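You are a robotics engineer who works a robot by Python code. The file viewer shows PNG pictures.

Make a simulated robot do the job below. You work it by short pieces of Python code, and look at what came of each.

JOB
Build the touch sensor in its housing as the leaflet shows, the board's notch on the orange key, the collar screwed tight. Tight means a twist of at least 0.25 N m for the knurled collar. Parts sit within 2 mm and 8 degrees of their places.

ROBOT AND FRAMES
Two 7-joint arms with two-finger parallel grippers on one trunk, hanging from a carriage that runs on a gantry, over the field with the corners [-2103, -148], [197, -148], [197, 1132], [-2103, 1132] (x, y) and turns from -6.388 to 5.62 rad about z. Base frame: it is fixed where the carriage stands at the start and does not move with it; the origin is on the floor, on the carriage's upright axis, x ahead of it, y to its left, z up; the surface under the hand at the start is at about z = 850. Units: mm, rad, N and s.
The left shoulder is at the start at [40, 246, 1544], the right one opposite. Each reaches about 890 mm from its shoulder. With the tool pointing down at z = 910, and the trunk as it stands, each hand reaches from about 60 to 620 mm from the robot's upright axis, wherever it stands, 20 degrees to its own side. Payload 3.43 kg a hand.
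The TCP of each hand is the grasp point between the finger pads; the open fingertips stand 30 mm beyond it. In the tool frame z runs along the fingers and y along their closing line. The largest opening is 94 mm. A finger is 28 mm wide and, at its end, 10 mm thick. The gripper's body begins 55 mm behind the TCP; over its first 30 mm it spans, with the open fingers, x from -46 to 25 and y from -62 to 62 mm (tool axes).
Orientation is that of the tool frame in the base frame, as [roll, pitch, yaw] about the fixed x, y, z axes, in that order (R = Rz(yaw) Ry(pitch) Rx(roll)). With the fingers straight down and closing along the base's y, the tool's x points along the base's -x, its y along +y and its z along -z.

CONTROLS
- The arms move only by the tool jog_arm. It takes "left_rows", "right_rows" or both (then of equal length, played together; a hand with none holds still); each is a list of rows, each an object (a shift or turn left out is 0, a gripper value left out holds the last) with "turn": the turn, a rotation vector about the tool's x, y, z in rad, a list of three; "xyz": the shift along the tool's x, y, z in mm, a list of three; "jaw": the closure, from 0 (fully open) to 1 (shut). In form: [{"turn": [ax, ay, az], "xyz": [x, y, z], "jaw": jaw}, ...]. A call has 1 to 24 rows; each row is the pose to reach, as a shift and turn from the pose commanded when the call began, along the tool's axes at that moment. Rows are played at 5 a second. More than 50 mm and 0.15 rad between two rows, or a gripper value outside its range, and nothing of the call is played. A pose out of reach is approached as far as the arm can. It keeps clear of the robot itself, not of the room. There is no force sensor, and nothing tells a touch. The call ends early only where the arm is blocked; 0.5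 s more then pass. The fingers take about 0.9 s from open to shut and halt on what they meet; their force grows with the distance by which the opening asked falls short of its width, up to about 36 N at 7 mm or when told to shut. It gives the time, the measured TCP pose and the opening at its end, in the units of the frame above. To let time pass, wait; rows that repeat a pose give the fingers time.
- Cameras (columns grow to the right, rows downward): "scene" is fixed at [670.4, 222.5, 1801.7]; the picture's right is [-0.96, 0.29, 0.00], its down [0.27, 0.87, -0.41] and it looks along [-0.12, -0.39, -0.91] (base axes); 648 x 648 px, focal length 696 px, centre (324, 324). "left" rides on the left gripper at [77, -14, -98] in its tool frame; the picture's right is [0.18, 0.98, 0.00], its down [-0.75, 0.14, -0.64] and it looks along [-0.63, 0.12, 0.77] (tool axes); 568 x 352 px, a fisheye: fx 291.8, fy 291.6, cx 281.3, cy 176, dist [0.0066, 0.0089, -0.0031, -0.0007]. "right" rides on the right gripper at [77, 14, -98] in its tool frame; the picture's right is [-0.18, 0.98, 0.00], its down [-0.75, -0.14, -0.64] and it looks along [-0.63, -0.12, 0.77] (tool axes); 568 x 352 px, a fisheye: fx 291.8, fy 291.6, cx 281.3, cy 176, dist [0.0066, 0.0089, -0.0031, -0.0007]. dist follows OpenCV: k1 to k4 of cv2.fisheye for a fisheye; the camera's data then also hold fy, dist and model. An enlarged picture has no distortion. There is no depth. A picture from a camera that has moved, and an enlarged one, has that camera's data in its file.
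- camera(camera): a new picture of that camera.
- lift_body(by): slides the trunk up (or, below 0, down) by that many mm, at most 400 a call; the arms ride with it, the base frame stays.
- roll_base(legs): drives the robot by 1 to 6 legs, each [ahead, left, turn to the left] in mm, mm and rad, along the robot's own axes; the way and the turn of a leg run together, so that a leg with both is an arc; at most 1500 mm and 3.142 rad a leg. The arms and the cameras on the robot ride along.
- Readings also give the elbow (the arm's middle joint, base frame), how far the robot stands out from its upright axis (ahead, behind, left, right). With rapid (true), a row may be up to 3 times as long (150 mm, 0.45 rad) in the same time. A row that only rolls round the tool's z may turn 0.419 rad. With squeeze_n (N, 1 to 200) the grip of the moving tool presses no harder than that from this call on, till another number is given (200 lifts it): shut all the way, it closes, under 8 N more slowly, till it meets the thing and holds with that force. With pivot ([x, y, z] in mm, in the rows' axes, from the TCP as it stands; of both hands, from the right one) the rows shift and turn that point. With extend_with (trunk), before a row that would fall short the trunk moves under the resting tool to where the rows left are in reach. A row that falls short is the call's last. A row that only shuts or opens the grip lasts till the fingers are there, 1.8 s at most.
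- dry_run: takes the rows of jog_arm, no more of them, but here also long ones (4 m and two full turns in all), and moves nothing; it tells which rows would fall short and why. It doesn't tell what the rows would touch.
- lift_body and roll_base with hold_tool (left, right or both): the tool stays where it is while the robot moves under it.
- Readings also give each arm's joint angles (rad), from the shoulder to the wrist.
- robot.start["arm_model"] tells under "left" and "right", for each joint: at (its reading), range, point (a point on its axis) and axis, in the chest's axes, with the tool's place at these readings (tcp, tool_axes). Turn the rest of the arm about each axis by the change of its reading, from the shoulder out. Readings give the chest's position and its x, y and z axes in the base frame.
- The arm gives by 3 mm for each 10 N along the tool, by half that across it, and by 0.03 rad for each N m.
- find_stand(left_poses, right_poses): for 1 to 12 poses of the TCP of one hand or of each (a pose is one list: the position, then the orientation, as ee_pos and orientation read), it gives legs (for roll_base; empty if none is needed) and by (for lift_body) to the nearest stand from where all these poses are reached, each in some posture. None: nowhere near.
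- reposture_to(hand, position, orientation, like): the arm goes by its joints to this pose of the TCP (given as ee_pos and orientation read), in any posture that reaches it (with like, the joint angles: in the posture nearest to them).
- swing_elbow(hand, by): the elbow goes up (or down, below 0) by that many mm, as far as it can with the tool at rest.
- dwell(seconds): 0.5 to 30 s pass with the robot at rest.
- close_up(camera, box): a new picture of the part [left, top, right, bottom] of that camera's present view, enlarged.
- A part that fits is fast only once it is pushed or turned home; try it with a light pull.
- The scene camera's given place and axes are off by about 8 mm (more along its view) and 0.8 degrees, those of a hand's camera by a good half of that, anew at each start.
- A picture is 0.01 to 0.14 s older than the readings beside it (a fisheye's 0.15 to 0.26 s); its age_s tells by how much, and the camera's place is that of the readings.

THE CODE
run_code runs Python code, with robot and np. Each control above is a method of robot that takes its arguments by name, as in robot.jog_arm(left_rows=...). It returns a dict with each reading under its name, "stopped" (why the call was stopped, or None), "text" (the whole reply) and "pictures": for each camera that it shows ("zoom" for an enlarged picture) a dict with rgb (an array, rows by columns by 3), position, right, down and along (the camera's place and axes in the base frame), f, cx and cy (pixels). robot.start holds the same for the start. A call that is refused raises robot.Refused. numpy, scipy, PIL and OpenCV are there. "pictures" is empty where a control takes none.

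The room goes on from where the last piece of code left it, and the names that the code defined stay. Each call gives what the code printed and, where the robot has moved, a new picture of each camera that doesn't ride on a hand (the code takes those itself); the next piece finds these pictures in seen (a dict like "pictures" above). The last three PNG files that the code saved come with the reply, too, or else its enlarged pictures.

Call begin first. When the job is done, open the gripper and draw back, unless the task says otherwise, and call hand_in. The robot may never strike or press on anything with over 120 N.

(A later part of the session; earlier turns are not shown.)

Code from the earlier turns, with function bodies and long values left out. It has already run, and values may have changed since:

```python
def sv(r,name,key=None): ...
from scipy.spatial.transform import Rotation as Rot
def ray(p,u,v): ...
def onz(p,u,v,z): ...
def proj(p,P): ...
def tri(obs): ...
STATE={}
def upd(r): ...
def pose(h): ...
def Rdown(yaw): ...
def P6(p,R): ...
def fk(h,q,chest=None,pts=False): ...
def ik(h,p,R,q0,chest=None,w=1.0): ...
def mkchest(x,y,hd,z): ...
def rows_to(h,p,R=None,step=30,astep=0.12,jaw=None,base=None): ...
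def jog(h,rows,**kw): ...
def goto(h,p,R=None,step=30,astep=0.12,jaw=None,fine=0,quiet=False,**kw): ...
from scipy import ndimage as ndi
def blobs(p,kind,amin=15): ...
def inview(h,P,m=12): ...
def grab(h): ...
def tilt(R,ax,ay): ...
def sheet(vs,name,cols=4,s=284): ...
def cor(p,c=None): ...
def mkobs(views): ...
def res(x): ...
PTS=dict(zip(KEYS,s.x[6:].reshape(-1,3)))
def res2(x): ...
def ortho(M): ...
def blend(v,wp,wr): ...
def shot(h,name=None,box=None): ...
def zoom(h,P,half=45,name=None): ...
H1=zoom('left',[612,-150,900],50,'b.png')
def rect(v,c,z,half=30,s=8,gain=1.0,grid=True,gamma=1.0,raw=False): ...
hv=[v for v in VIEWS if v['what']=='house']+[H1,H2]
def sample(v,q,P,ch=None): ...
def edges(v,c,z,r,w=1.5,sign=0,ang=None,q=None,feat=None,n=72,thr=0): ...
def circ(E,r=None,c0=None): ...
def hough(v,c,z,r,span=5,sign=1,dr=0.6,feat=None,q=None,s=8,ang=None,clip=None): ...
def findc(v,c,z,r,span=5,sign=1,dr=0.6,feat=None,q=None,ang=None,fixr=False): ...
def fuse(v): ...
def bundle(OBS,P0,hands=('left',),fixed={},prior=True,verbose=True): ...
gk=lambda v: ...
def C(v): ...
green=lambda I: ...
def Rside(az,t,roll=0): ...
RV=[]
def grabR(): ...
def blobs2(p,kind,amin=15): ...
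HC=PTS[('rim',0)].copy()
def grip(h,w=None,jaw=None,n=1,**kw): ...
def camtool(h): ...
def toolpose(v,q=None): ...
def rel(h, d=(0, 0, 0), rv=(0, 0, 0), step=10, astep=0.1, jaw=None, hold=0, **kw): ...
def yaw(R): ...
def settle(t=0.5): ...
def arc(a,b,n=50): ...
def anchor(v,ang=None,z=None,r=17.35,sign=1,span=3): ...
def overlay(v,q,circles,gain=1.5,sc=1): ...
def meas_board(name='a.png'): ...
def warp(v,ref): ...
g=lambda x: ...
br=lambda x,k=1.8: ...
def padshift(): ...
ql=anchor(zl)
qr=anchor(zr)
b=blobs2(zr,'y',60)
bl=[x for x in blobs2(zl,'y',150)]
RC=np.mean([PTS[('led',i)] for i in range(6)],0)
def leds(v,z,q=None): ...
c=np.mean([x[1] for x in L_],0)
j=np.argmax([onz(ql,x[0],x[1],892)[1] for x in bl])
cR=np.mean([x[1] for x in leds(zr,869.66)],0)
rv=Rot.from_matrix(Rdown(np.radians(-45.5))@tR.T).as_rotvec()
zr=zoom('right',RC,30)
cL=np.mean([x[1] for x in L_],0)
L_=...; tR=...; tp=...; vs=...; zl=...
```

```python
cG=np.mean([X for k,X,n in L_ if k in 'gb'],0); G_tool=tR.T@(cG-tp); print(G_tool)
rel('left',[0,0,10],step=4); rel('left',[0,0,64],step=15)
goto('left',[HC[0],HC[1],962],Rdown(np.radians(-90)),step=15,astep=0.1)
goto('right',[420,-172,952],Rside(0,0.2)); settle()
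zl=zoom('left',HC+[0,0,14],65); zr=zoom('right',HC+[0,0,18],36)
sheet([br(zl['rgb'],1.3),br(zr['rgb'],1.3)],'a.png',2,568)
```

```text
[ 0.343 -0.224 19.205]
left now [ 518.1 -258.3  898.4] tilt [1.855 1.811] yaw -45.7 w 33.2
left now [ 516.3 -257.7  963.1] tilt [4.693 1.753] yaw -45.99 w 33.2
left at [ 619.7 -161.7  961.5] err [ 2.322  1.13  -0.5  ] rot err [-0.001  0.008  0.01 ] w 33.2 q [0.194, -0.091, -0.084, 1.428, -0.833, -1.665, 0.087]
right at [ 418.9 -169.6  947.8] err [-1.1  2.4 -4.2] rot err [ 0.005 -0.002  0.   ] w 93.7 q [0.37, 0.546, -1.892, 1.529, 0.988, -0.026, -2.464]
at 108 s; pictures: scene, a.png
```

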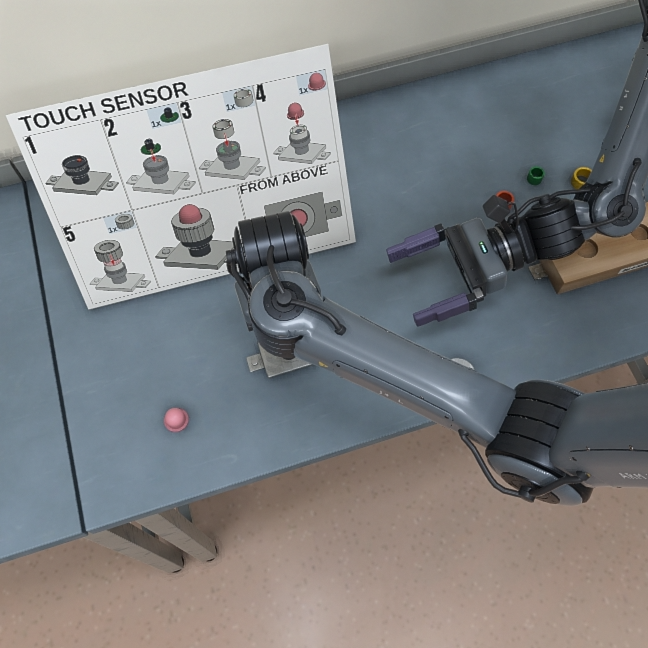

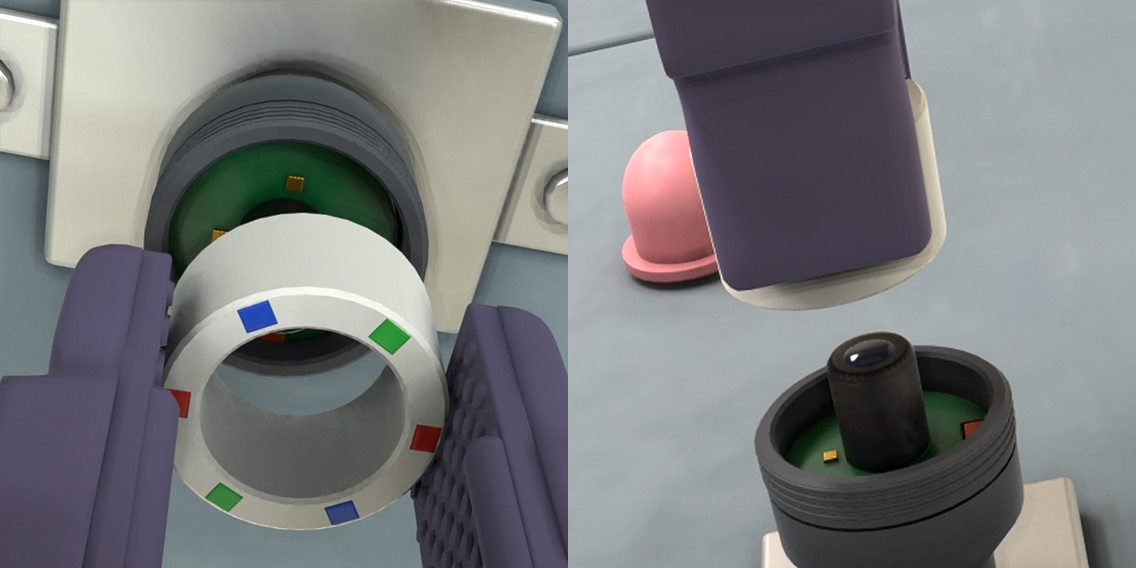

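```python
QR=anchor(zr,arc(60,300)); RBOX=None
def same(v,q):
    q=dict(q); q['f'],q['cx'],q['cy']=v['f'],v['cx'],v['cy']; return q
def meas_ring(name='a.png',fit=True):
    zl=zoom('left',HC+[0,0,5],62); zr=zoom('right',HC+[0,0,8],32)
    ql=anchor(zl,arc(45,135)); 
    xo=findc(zr,HC,HC[2],17.35,span=1.5,dr=0,sign=0,ang=arc(110,250),fixr=True,q=same(zr,QR)); print(' right rim now',xo[0][:2]-HC[:2],xo[2])
    qr=same(zr,QR)
    tp,tR=toolpose(zl,ql); T=tp+tR@G_tool; B=T+tR[:,2]*18.5; zb=B[2]; X=B
    if fit:
        xl,e1,n1=findc(zl,B,zb,17.0,span=2,dr=0,sign=-1,q=ql,ang=arc(45,135),fixr=True)
        xr,e2,n2=findc(zr,B,zb,17.0,span=3,dr=0,sign=-1,q=qr,ang=arc(100,260),fixr=True)
        X,e=tri([(ql,*proj(ql,[xl[0],xl[1],zb])[0]),(qr,*proj(qr,[xr[0],xr[1],zb])[0])])
        print('L',xl[:2]-HC[:2],n1,'R',xr[:2]-HC[:2],n2,'tri bottom',X-HC,np.round(e,2))
    print('pred',B-HC)
    cs=[(HC,17.35,(255,0,0)),(X,17.0,(0,0,255))]
    sheet([overlay(zl,ql,cs,1.3),overlay(zr,qr,cs,1.3)],name,2,568); return X-HC,zl,zr,ql,qr
d,zl,zr,ql,qr=meas_ring(fit=False)
rel('left',[-d[0],-d[1],5-d[2]],[0,-0.006,-0.008],step=4); settle()
d,zl,zr,ql,qr=meas_ring()
```

```text
anchor right [ 0.677 -0.486] 0.103 36
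 anchor left [-0.165 -0.285] 0.036 48
 right rim now [0.412 0.315] 33
pred [ 1.808  2.185 26.097]
left now [ 616.6 -164.5  939.6] tilt [2.583 3.008] yaw -89.82 w 33.2
 anchor left [-0.568  0.321] 0.042 47
 right rim now [1.126 1.05 ] 36
L [-0.259 -0.891] 50 R [-0.157  0.243] 40 tri bottom [-0.491 -0.139  4.551] [0.43 0.43]
pred [-0.197 -0.955  4.079]
at 110 s; pictures: scene, a.png
```

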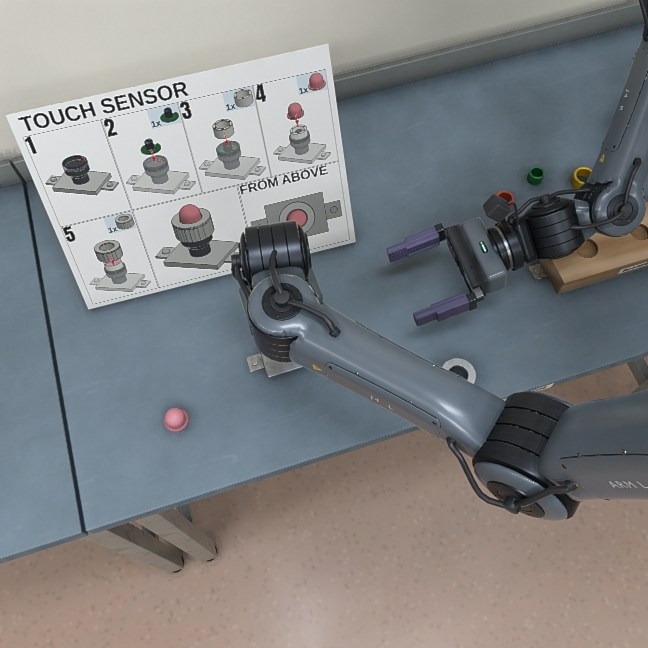

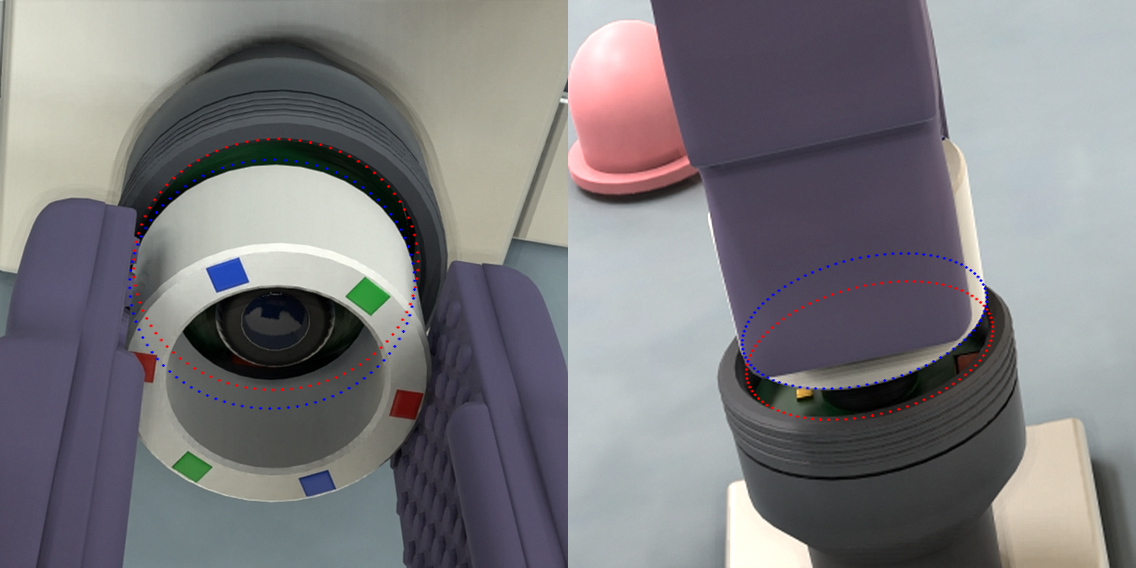

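```python
def anchorR(zr):
    q=same(zr,QR); x,e,n=findc(zr,HC,HC[2],17.35,span=2.0,dr=0,sign=0,ang=arc(95,265),fixr=True,q=q)
    q['position']=q['position']+np.r_[HC[:2]-x[:2],0]; print(' anchor right',x[:2]-HC[:2],round(e,3),n); return q
def meas_ring(name='a.png',fit=True):
    zl=zoom('left',HC+[0,0,5],62); zr=zoom('right',HC+[0,0,8],32)
    ql=anchor(zl,arc(45,135)); qr=anchorR(zr)
    tp,tR=toolpose(zl,ql); T=tp+tR@G_tool; B=T+tR[:,2]*18.5; zb=B[2]; X=B
    if fit:
        xl,e1,n1=findc(zl,B,zb,17.0,span=2,dr=0,sign=-1,q=ql,ang=arc(45,135),fixr=True)
        xr,e2,n2=findc(zr,B,zb,17.0,span=3,dr=0,sign=-1,q=qr,ang=arc(100,260),fixr=True)
        X,e=tri([(ql,*proj(ql,[xl[0],xl[1],zb])[0]),(qr,*proj(qr,[xr[0],xr[1],zb])[0])])
        print('L',xl[:2]-HC[:2],n1,'R',xr[:2]-HC[:2],n2,'tri bottom',X-HC,np.round(e,2))
    print('pred',B-HC,'leds in tool',[(k,(tR.T@(X_-tp)).round(1)) for k,X_,n in leds(zl,T[2],ql) if k=='b'])
    cs=[(HC,17.35,(255,0,0)),(X,17.0,(0,0,255))]
    sheet([overlay(zl,ql,cs,1.3),overlay(zr,qr,cs,1.3)],name,2,568); return X-HC,zl,zr,ql,qr
rel('left',[0.25,0.8,-2.5],step=1); settle()
d,zl,zr,ql,qr=meas_ring()
```

```text
left now [ 616.3 -164.4  937.3] tilt [2.589 1.008] yaw -89.82 w 33.2
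 anchor left [-0.07  -0.129] 0.038 43
 anchor right [2.179 0.156] 0.065 43
L [-0.77  -0.568] 50 R [-3.475 -0.264] 41 tri bottom [-0.866 -0.538  0.76 ] [0.57 0.57]
pred [-0.719 -0.64   1.77 ] leds in tool [('b', array([13. , -7.6, 19.2])), ('b', array([-12.4,   7.2,  19.2]))]
at 111 s; pictures: scene, a.png
```

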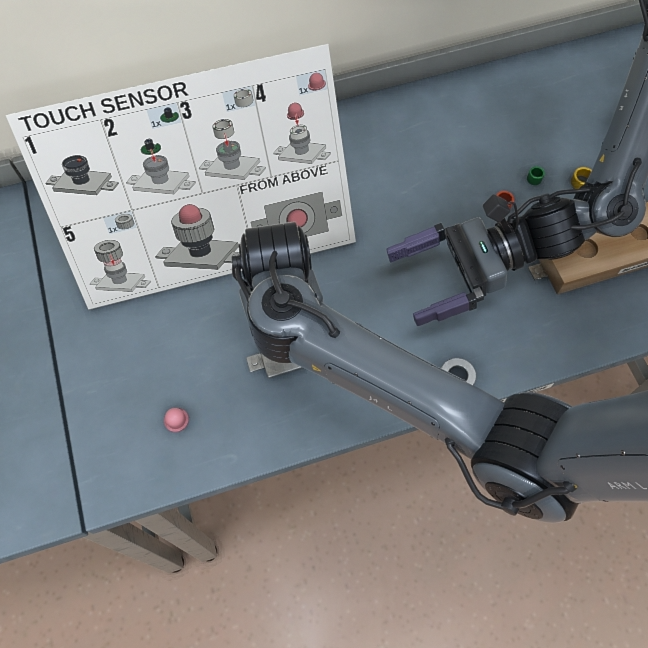

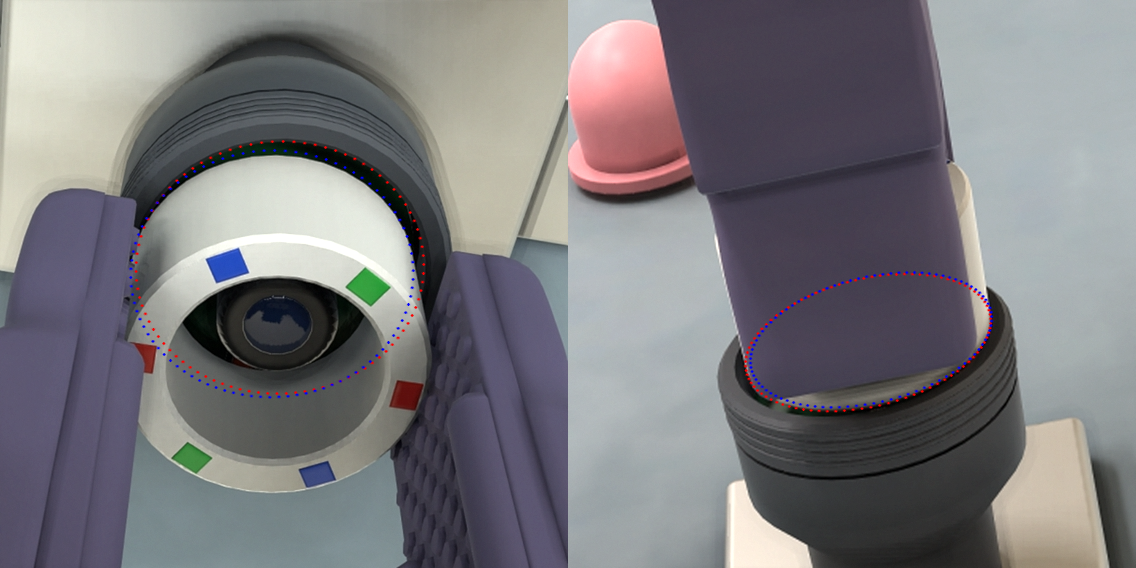

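```python
def dark_score(v,q,c,z,r,ang,dz=0.45):
    P=lambda zz:np.c_[c[0]+r*np.cos(ang),c[1]+r*np.sin(ang),np.full(len(ang),zz)]
    I=[np.log(sample(v,q,P(zz)).mean(1)+5) for zz in (z-dz,z,z+dz)]
    return np.nanmean(0.5*(I[0]+I[2])-I[1])
def fast_gray(v): return np.log(v['rgb'].astype(float).mean(2)+5)
def dark_grid(v,q,cands,ang,dz=0.45):
    G=fast_gray(v); cands=np.asarray(cands); out=0
    for s_,w in ((-dz,.5),(0,-1),(dz,.5)):
        P=np.stack([cands[:,0,None]+cands[:,3,None]*np.cos(ang),cands[:,1,None]+cands[:,3,None]*np.sin(ang),cands[:,2,None]+s_+0*ang],-1).reshape(-1,3)
        uv=proj(q,P); out=out+w*ndi.map_coordinates(G,[uv[:,1],uv[:,0]],order=1,mode='nearest').reshape(len(cands),-1)
    return out.mean(1)
for v in [RV[5],RV[11],RV[14],H1,hv[11],hv[9],hv[2]]:
    q=anchor(v); az=np.degrees(np.arctan2(*(q['position']-HC)[1::-1]))
    cands=[(HC[0],HC[1],z,r) for z in np.arange(886,892.5,0.05) for r in np.arange(20,22,0.05)]
    sc=dark_grid(v,q,cands,arc(az-75,az+75)); print(np.round(cands[sc.argmax()],2),sc.max().round(3))
```

```text
anchor right [0.06  0.073] 0.053 67
[ 617.38 -162.83  890.6    20.4 ] 1.116
 anchor right [-0.081 -0.035] 0.065 61
[ 617.38 -162.83  890.7    20.4 ] 1.328
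 anchor right [0.041 0.002] 0.061 62
[ 617.38 -162.83  890.65   20.45] 1.287
 anchor left [0.069 0.016] 0.032 70
[ 617.38 -162.83  890.8    20.4 ] 0.398
 anchor left [ 0.019 -0.094] 0.093 67
[ 617.38 -162.83  890.8    20.55] 0.243
 anchor left [0.017 0.012] 0.056 72
[ 617.38 -162.83  890.75   20.5 ] 0.834
 anchor left [0.147 0.108] 0.101 59
[ 617.38 -162.83  890.8    20.55] 0.576
at 111 s; pictures: none, as the robot has not moved
```

```python
def anchorG(v,half=80,span=4,z=890.7,r=20.45,verbose=True):
    q=C(v); az=np.degrees(np.arctan2(*(q['position']-HC)[1::-1])); c=HC[:2].copy()
    for sp,st in ((span,0.2),(0.3,0.03)):
        o=np.arange(-sp,sp+1e-6,st); cands=[(c[0]+a,c[1]+b,z,r) for a in o for b in o]
        sc=dark_grid(v,q,cands,arc(az-half,az+half,70)); c=np.array(cands[sc.argmax()][:2])
    q['position']=q['position']+np.r_[HC[:2]-c,0]
    if verbose: print(' groove',v['hand'],c-HC[:2],sc.max().round(2))
    return q
anchorR=anchorG
d,zl,zr,ql,qr=meas_ring(); anchorG(zl,55)
for k in range(3):
    if max(abs(d[0]),abs(d[1]))<0.25: break
    rel('left',[-d[0]*0.8,-d[1]*0.8,0],step=1); settle()
    d,zl,zr,ql,qr=meas_ring()
```

```text
anchor left [-0.059 -0.132] 0.034 41
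 groove right [1.4  0.57] 1.24
L [-0.785 -0.567] 50 R [-1.969 -0.867] 41 tri bottom [-0.737 -0.838  1.163] [0.08 0.08]
pred [-0.73  -0.637  1.77 ] leds in tool [('b', array([13. , -7.6, 19.2])), ('b', array([-12.4,   7.2,  19.2]))]
 groove left [ 0.  -0.2] 0.43
left now [ 615.8 -162.4  937.2] tilt [2.589 1.008] yaw -89.82 w 33.2
 anchor left [-0.563  0.31 ] 0.039 49
 groove right [1.34 0.86] 1.23
L [-0.455  0.511] 50 R [-1.71   0.164] 39 tri bottom [-0.401  0.208  0.981] [0.07 0.07]
pred [-0.4    0.431  1.633] leds in tool [('b', array([13. , -7.6, 19.2])), ('b', array([-12.4,   7.2,  19.2]))]
left now [ 617.8 -163.5  936.6] tilt [2.589 1.008] yaw -89.82 w 33.2
 anchor left [-0.472  0.3  ] 0.086 46
 groove right [1.17 0.31] 1.22
L [ 0.874 -0.175] 50 R [ 0.414 -0.047] 41 tri bottom [ 0.842 -0.119  0.778] [0.13 0.13]
pred [ 0.947 -0.257  0.919] leds in tool [('b', array([13. , -7.6, 19.2])), ('b', array([-12.4,   7.2,  19.2]))]
left now [ 617.5 -163.5  936.3] tilt [2.589 1.008] yaw -89.82 w 33.2
 anchor left [0.169 0.005] 0.078 50
 groove right [1.34 0.86] 1.25
L [-0.133  0.3  ] 50 R [-0.789  0.348] 43 tri bottom [-0.153  0.293  0.716] [0.13 0.13]
pred [-0.092  0.226  0.968] leds in tool [('b', array([13. , -7.6, 19.2])), ('b', array([-12.4,   7.2,  19.2]))]
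at 114 s; pictures: scene, a.png
```

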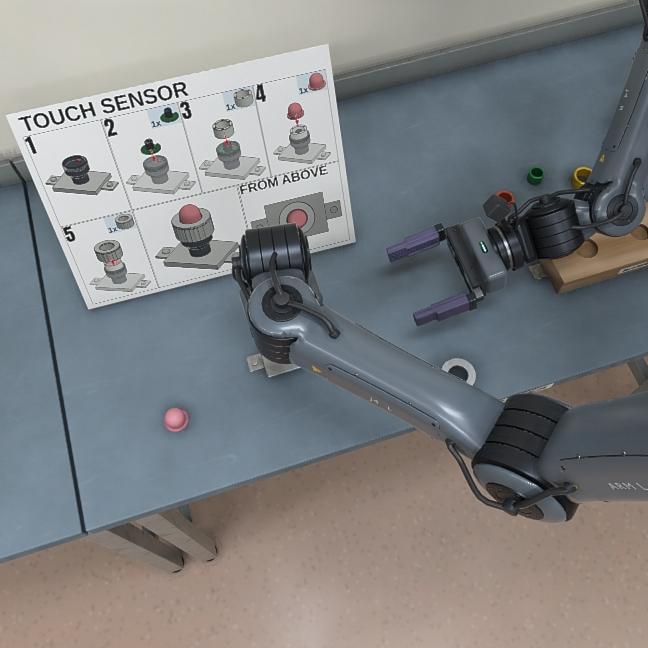

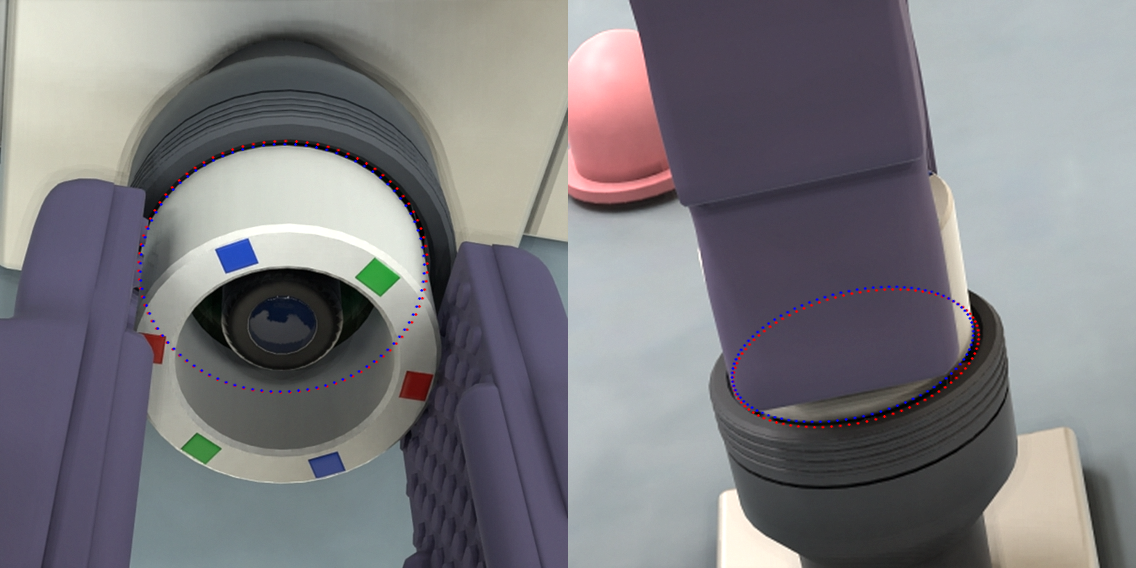

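```python
rel('left',[0.05,-0.2,-3],step=0.7); settle()
d,zl,zr,ql,qr=meas_ring(fit=False)
```

```text
left now [ 616.7 -164.   933.9] tilt [2.583 3.008] yaw -89.82 w 33.2
 anchor left [-0.039  0.47 ] 0.053 50
 groove right [0.97 0.89] 1.2
pred [-0.414 -0.207 -1.939] leds in tool [('b', array([13. , -7.6, 19.2])), ('b', array([-12.4,   7.2,  19.2]))]
at 116 s; pictures: scene, a.png
```

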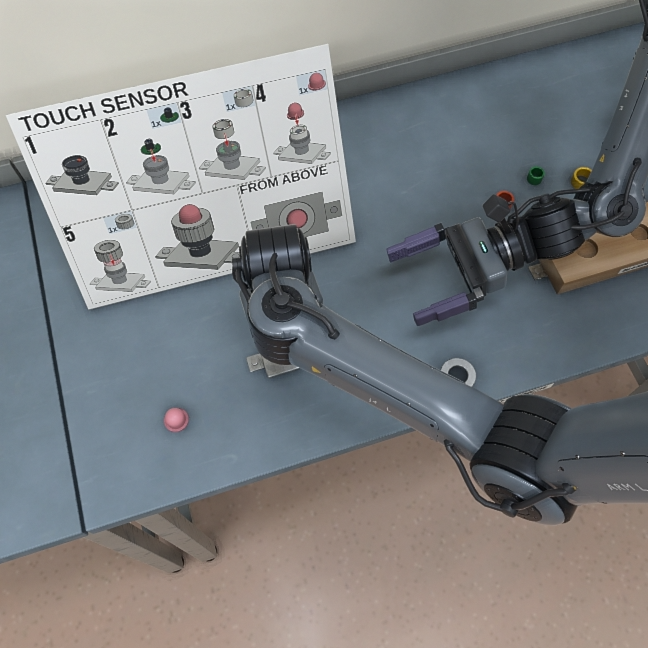

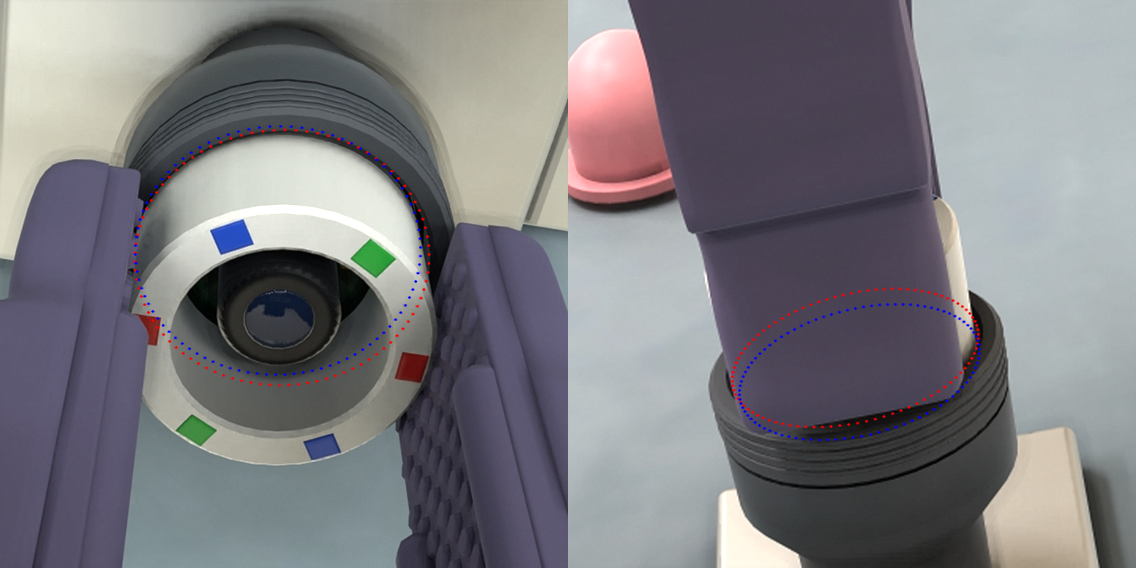

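```python
rel('left',[0.2,0.1,-4.3],step=0.8); settle()
d,zl,zr,ql,qr=meas_ring(fit=False)
grip('left',50,n=2); settle()
rel('left',[0,0,20],step=5); rel('left',[0,-10,22],step=12); settle()
zl=zoom('left',HC+[0,0,10],50); zr=zoom('right',HC+[0,0,8],32); ql=anchorG(zl,60); qr=anchorG(zr)
def leds3(zl,ql,zr,qr,z):
    A=leds(zl,z,ql);B=leds(zr,z,qr); out=[]
    for k,X,n in A:
        c=[(np.linalg.norm(X-Y),Y) for k2,Y,m in B if k2==k]
        if c and min(c,key=lambda t:t[0])[0]<5:
            Y=min(c,key=lambda t:t[0])[1]; P,e=tri([(ql,*proj(ql,X)[0]),(qr,*proj(qr,Y)[0])]); out.append(P); print(k,P-HC,np.round(e,2))
    return np.array(out)
P3=leds3(zl,ql,zr,qr,911); print(P3.mean(0)-HC)
sheet([zl,zr],'b.png',2,568)
```

```text
left now [ 618.1 -164.1  930. ] tilt [2.583 3.008] yaw -89.82 w 33.2
 anchor left [0.13  0.291] 0.067 50
 groove right [1.03 0.4 ] 1.21
pred [ 0.622 -0.829 -5.109] leds in tool [('b', array([13. , -7.6, 19.2])), ('b', array([-12.4,   7.2,  19.2]))]
width 50.3
left now [ 617.9 -162.7  949.8] tilt [ 2.593 -0.01 ] yaw -90.22 w 50.3
left now [ 617.1 -173.8  972.5] tilt [ 2.593 -0.01 ] yaw -90.22 w 50.3
 groove left [-0.4 -0.6] 0.17
 groove right [1.26 0.43] 1.24
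r [-14.065  -0.21   13.798] [0.04 0.04]
r [15.462 -0.239 13.752] [0.06 0.06]
g [ 8.08  12.545 13.759] [0.05 0.05]
g [ -6.699 -12.981  13.803] [0.05 0.05]
b [-6.676 12.56  13.797] [0.04 0.04]
b [  8.054 -12.986  13.789] [0.07 0.07]
[ 0.693 -0.219 13.783]
at 122 s; pictures: scene, a.png, b.png
```

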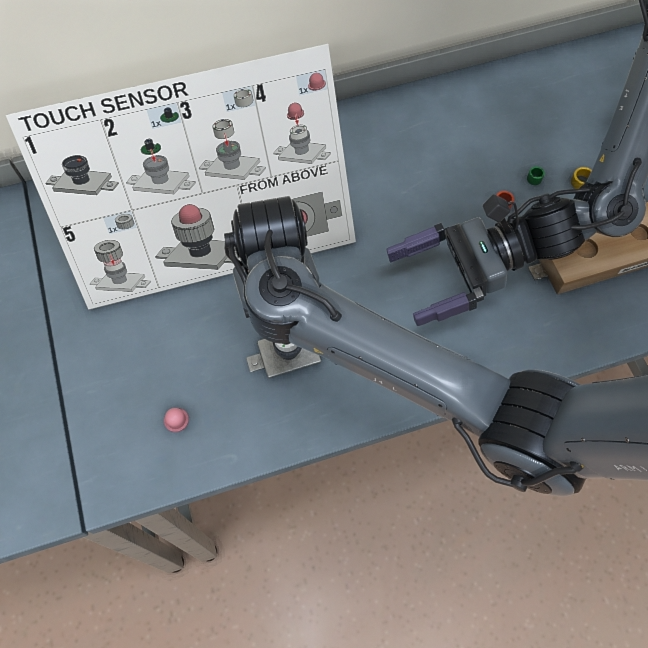

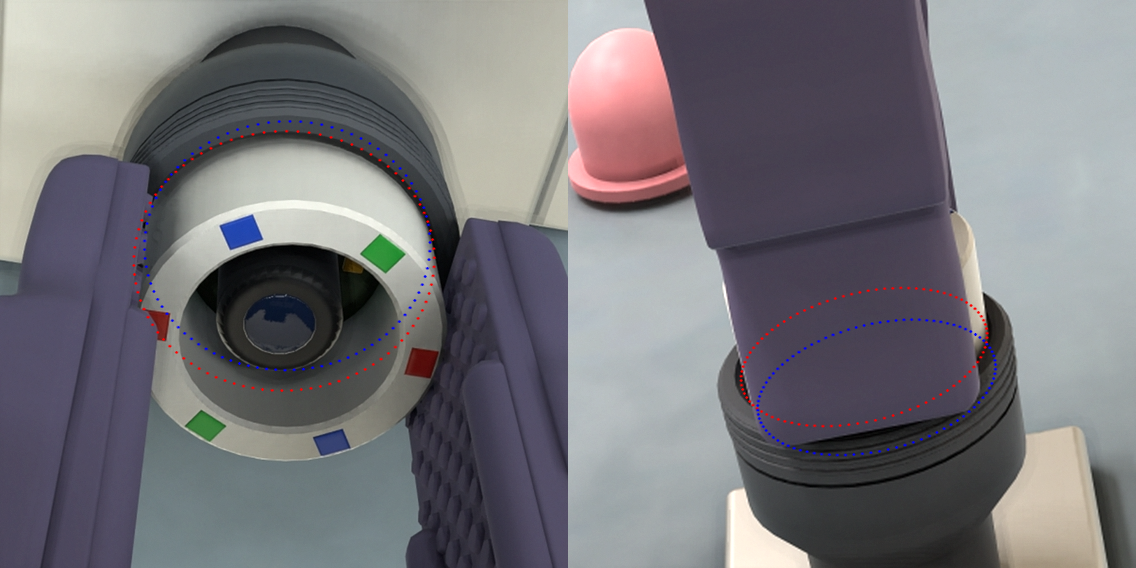

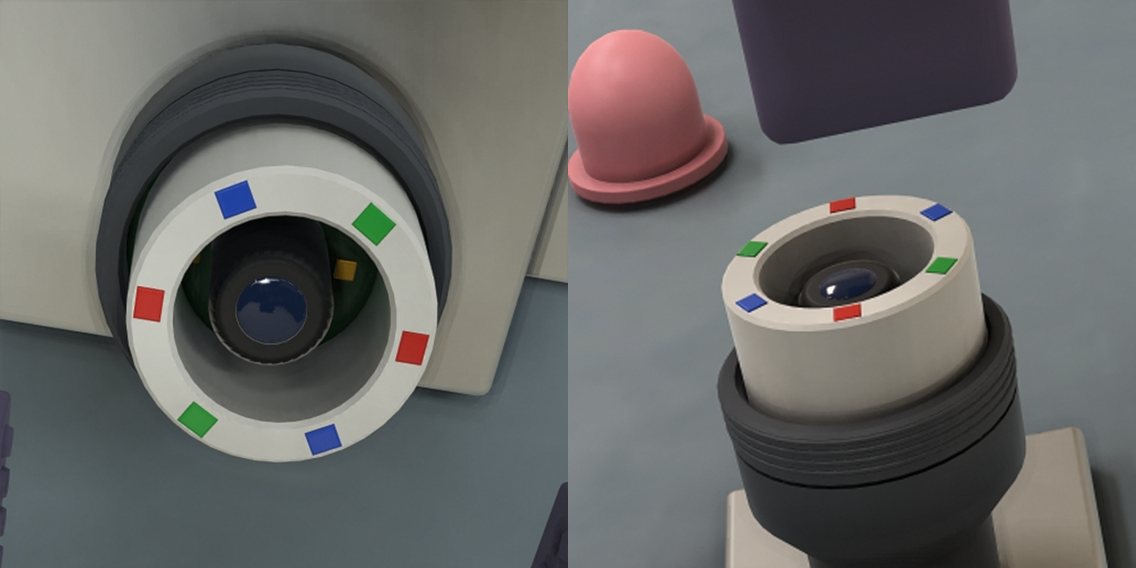

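```python
RT=HC+[0.6,-0.2,13.4]
DC=np.array([797,-111,851.])
goto('left',[DC[0],DC[1],950],Rdown(np.radians(-50)),step=20,jaw=1-56/94); settle()
zl=zoom('left',DC+[0,0,12],50); zr=zoom('right',DC+[0,0,12],24); zs=shot('scene',None,[130,370,230,470])
sheet([zl,zr,zs],'a.png',3,520)
pink=lambda I:np.log(I[:,0]+5)-0.5*np.log(I[:,1]+5)-0.5*np.log(I[:,2]+5)
```

```text
left at [ 796.9 -109.3  949.4] err [-0.1  1.7 -0.6] rot err [-0.004  0.     0.002] w 56.1 q [0.449, 0.08, 0.087, 1.054, -0.539, -1.497, 0.271]
at 125 s; pictures: scene, a.png
```

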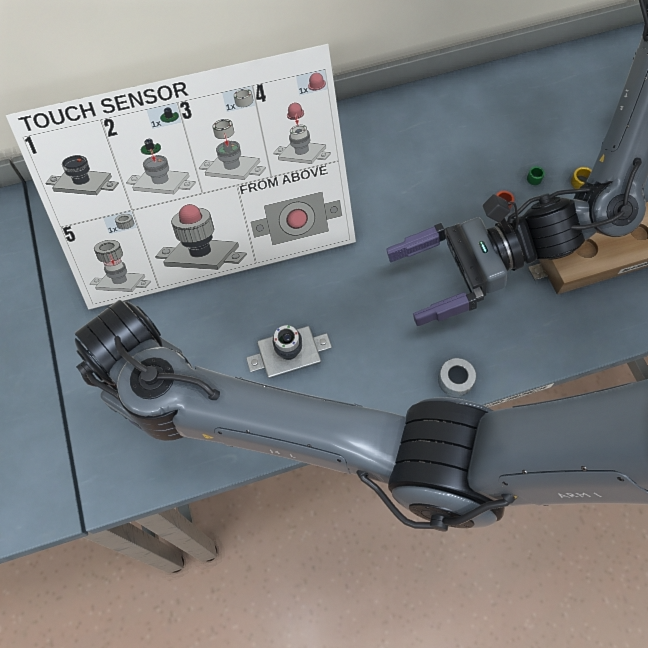

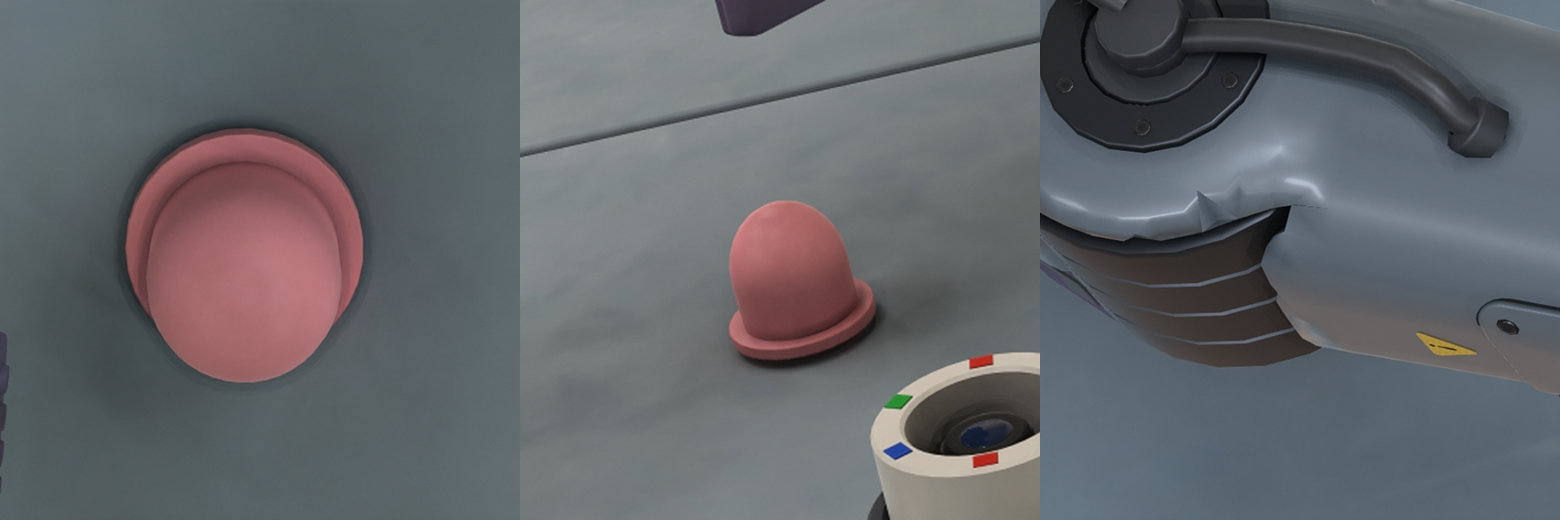

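```python
ql=C(zl); qr=anchorG(zoom('right',HC+[0,0,8],32)); qr=same(zr,qr)
xl,e,n=findc(zl,DC,852,16.5,span=8,sign=-1,dr=1.2,feat=pink,ang=arc(50,210)); print(xl,e,n)
xr,e,n=findc(zr,xl,852,xl[2],span=12,sign=-1,dr=0,feat=pink,ang=arc(110,260),q=qr,fixr=True); print(xr,e,n)
X,e=tri([(ql,*proj(ql,[xl[0],xl[1],852])[0]),(qr,*proj(qr,[xr[0],xr[1],852])[0])]); print(X,e)
# silhouette of the dome in the side view
m=pink(zr['rgb'].reshape(-1,3).astype(float)).reshape(568,568)>0.3; m[380:]=0; m=ndi.binary_opening(m,iterations=2)
cs=[(X,xl[2],(255,255,0)),(X+[0,0,2.5],xl[2],(0,255,0)),(X+[0,0,2.5],13,(0,0,255)),(X+[0,0,15],13,(0,0,255)),(X+[0,0,28],0.1,(255,255,255))]
sheet([overlay(zl,ql,cs,1.2),overlay(zr,qr,cs,1.2,2)[300:900,300:900]],'a.png',2,600)
```

```text
groove right [0.83 0.37] 1.27
[ 796.047 -113.196   17.151] 0.028213260522633732 50
[ 796.334 -113.012   17.151] 0.06662818804998238 50
[ 795.974 -113.107  852.174] [np.float64(0.041389469736900504), np.float64(0.041389469736764446)]
at 125 s; pictures: a.png
```

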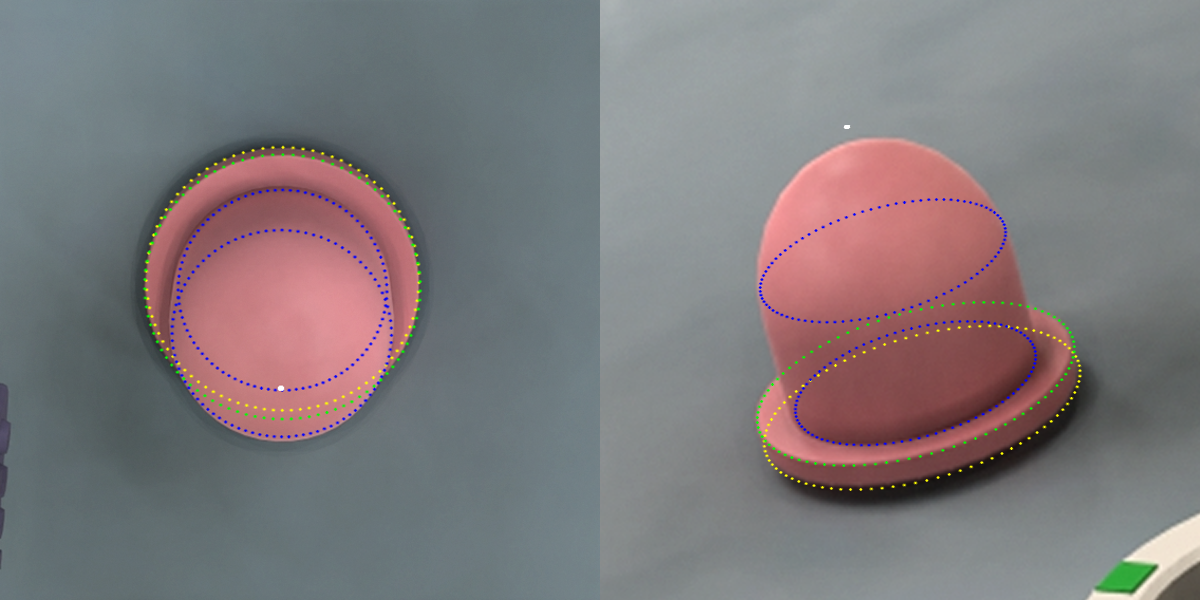

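```python
DC=X.copy(); tp,tR=toolpose(zl); rv=Rot.from_matrix(Rdown(np.radians(-50))@tR.T).as_rotvec()
rel('left',np.r_[DC[:2],912]-tp,rv,step=10,jaw=1-46/94); settle()
def dome_l():
    zl=zoom('left',DC+[0,0,10],60); x,e,n=findc(zl,DC,DC[2],17.1,span=5,sign=-1,dr=0,feat=pink,ang=arc(75,185),fixr=True); tp,tR=toolpose(zl); print('dome',x,n,'tcp',tp); return zl,x,n,tp,tR
zl,x,n,tp,tR=dome_l(); vs=[zl]
if n>35 and np.linalg.norm(x[:2]-tp[:2])<4:
    rel('left',np.r_[x[:2],886]-tp,step=5); settle()
    zl,x,n,tp,tR=dome_l(); vs+=[zl,zoom('right',DC+[0,0,12],24)]
sheet(vs,'a.png',3,520)
```

```text
left now [ 796.8 -114.   912.2] tilt [-1.742  1.148] yaw -49.88 w 46.7
dome [ 796.705 -114.279   17.1  ] 50 tcp [ 796.703 -113.607  911.879]
left now [ 794.8 -114.9  885.4] tilt [-2.626 -0.909] yaw -49.82 w 46.7
dome [ 796.779 -114.237   17.1  ] 50 tcp [ 795.589 -114.813  885.396]
at 129 s; pictures: scene, a.png
```

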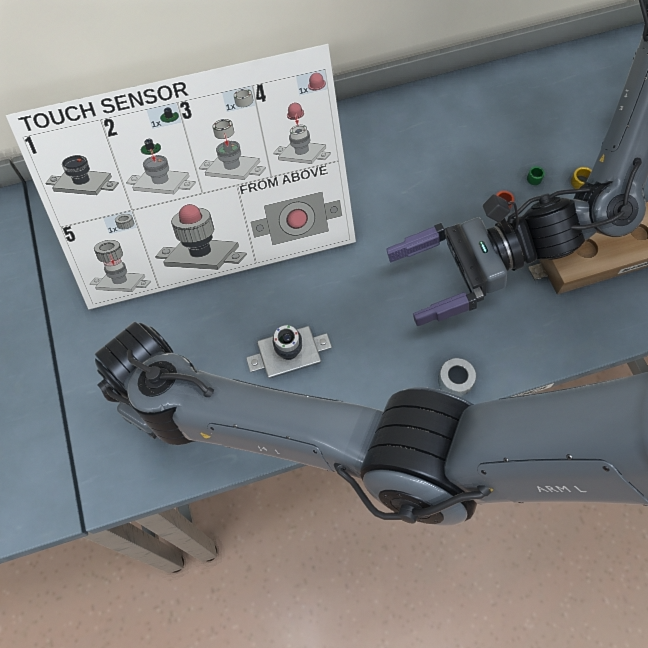

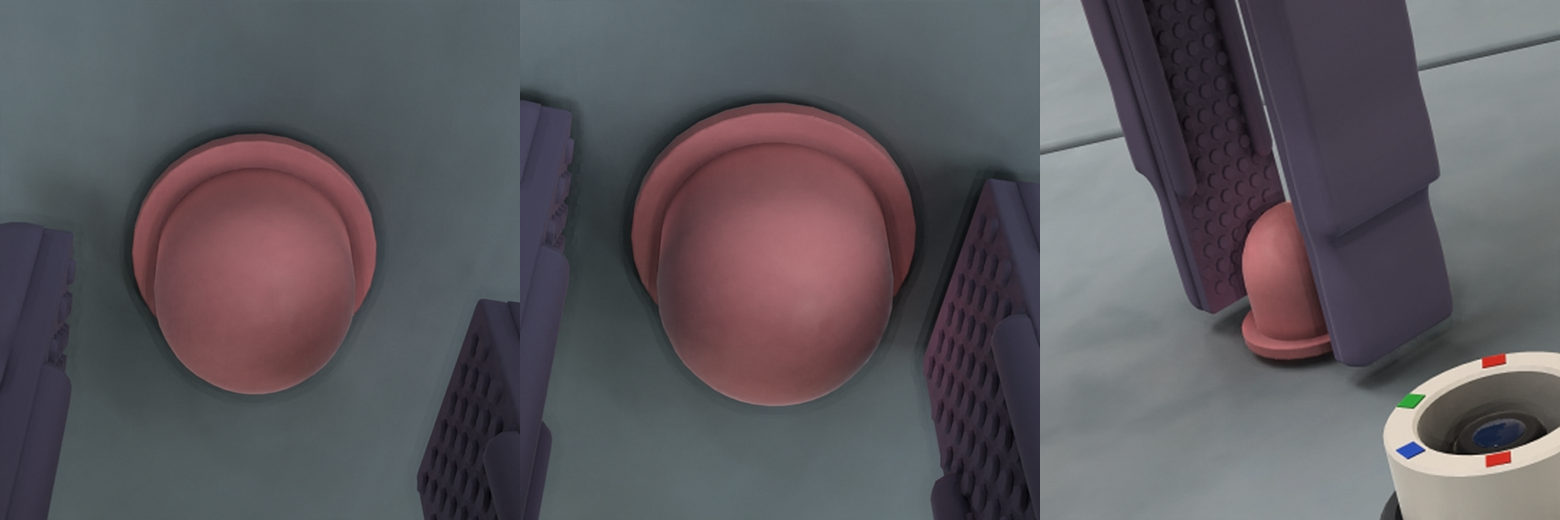

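```python
rel('left',[0.9,0.5,0.5],step=1); settle()
grip('left',jaw=1.0,n=3,squeeze_n=10); settle()
zl,x,n,tp,tR=dome_l(); D_tool=tR.T@(np.r_[x[:2],DC[2]]-tp); print(D_tool); DG=zl
vs=[zl,zoom('right',DC+[0,0,12],24)]
if 23<STATE['left_width']<30:
    rel('left',[0,0,10],step=4); rel('left',[0,0,40],step=15); settle(); tp,tR=pose('left')
    vs+=[zoom('left',tp+tR@D_tool+[0,0,10],60),zoom('right',tp+tR@D_tool+[0,0,10],24)]
sheet(vs,'a.png',2,568)
```

```text
left now [ 797.5 -113.6  885.8] tilt [-0.575 -1.79 ] yaw -49.94 w 46.7
width 25.8
dome [ 797.25  -113.216   17.1  ] 49 tcp [ 797.27  -113.081  886.03 ]
[-0.136 -0.006 33.857]
left now [ 798.6 -114.6  895.1] tilt [-0.454 -0.381] yaw -49.94 w 25.8
left now [ 796.1 -114.7  934.7] tilt [-1.215 -1.03 ] yaw -49.71 w 25.8
at 135 s; pictures: scene, a.png
```

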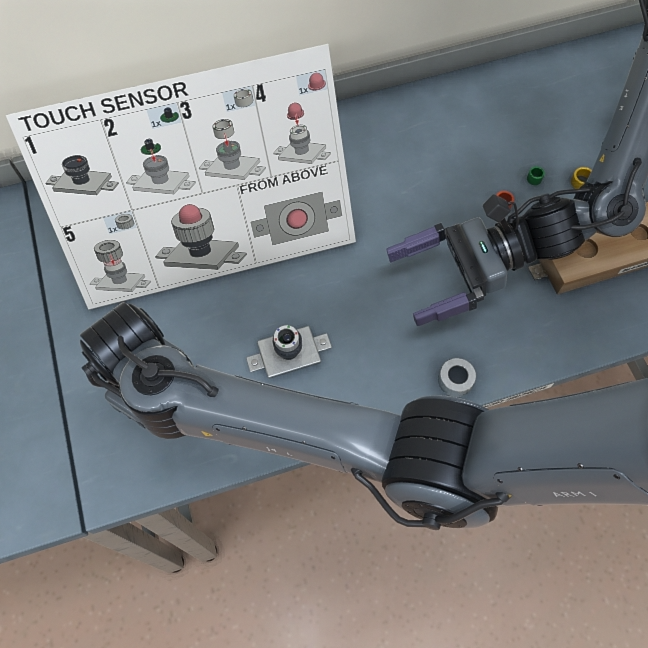

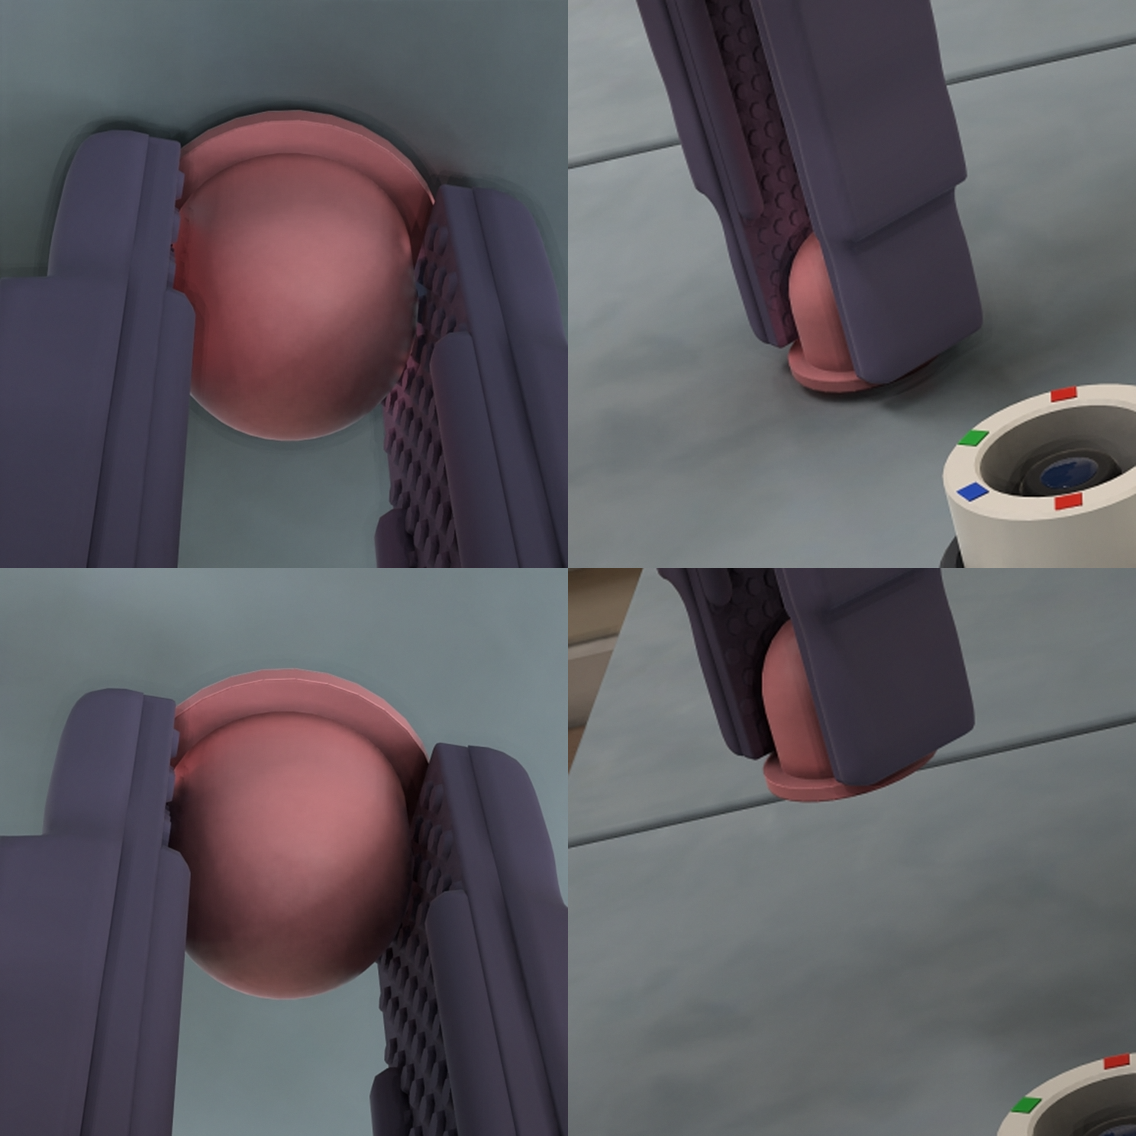

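```python
rel('left',[0,0,35],step=15)
goto('left',[RT[0],RT[1],962],Rdown(np.radians(-90)),step=15,astep=0.1); settle()
def meas_dome(name='a.png',fit=True):
    zl=zoom('left',HC+[0,0,12],66); zr=zoom('right',HC+[0,0,16],36)
    ql=anchorG(zl,65); qr=anchorG(zr)
    tp,tR=toolpose(zl,ql); B=tp+tR@D_tool; zb=B[2]; X=B
    rl=findc(zl,RT,RT[2],17.0,span=1.5,dr=0,sign=0,q=ql,ang=arc(45,135),fixr=True)
    if fit:
        xl,e1,n1=findc(zl,B,zb,17.1,span=2,dr=0,sign=-1,q=ql,feat=pink,ang=arc(45,135),fixr=True)
        xr,e2,n2=findc(zr,B,zb,17.1,span=3,dr=0,sign=-1,q=qr,feat=pink,ang=arc(95,265),fixr=True)
        X,e=tri([(ql,*proj(ql,[xl[0],xl[1],zb])[0]),(qr,*proj(qr,[xr[0],xr[1],zb])[0])])
        print('L',xl[:2]-RT[:2],n1,'R',xr[:2]-RT[:2],n2,'tri bottom',X-RT,np.round(e,2))
    print('pred',B-RT)
    cs=[(RT,17.0,(255,0,0)),(X,17.1,(0,0,255)),(np.r_[HC[:2],890.7],20.45,(255,255,0))]
    sheet([overlay(zl,ql,cs,1.3),overlay(zr,qr,cs,1.3)],name,2,568); return X-RT,zl,zr,ql,qr
d,zl,zr,ql,qr=meas_dome()
```

```text
left now [ 796.  -115.2  969.8] tilt [-2.74  -2.323] yaw -49.71 w 25.8
left at [ 620.1 -161.5  961. ] err [ 2.122  1.53  -1.   ] rot err [ 0.001 -0.002 -0.003] w 25.8 q [0.206, -0.087, -0.08, 1.414, -0.911, -1.658, 0.148]
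 groove left [0.23 0.26] 0.22
 groove right [1.14 0.69] 1.19
L [1.26  1.283] 48 R [5.076 2.309] 29 tri bottom [ 1.107  2.096 17.259] [0.15 0.15]
pred [ 1.651  1.15  15.658]
at 140 s; pictures: scene, a.png
```

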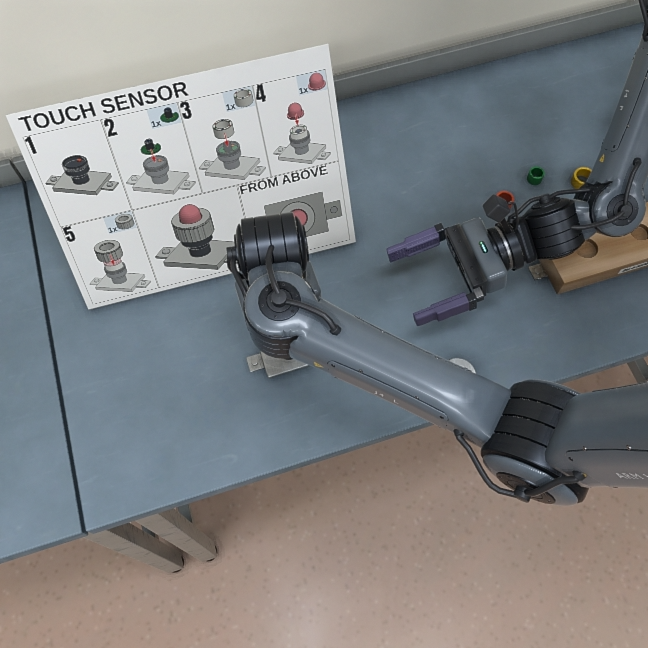

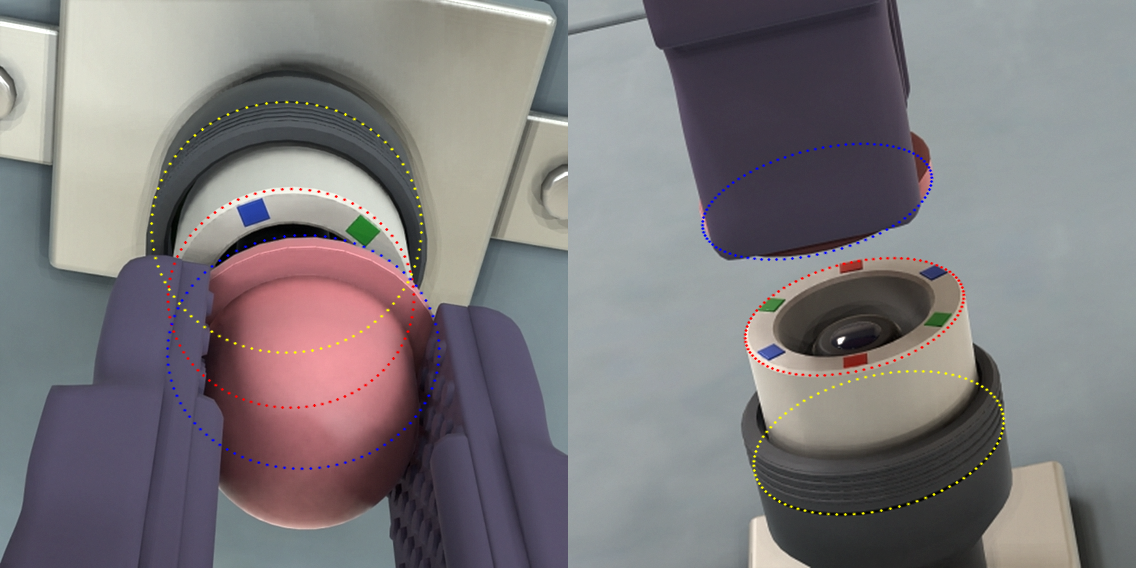

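```python
rel('left',[-1.2,-1.8,-11.5],step=3); settle()
d,zl,zr,ql,qr=meas_dome()
```

```text
left now [ 618.3 -163.4  951.8] tilt [1.595 0.996] yaw -90.16 w 25.8
 groove left [-0.4 -1.4] 0.11
 groove right [1.2  0.43] 1.18
L [0.96  1.333] 50 R [2.1   0.963] 32 tri bottom [1.044 1.143 6.717] [0.32 0.32]
pred [1.111 1.363 6.442]
at 141 s; pictures: scene, a.png
```

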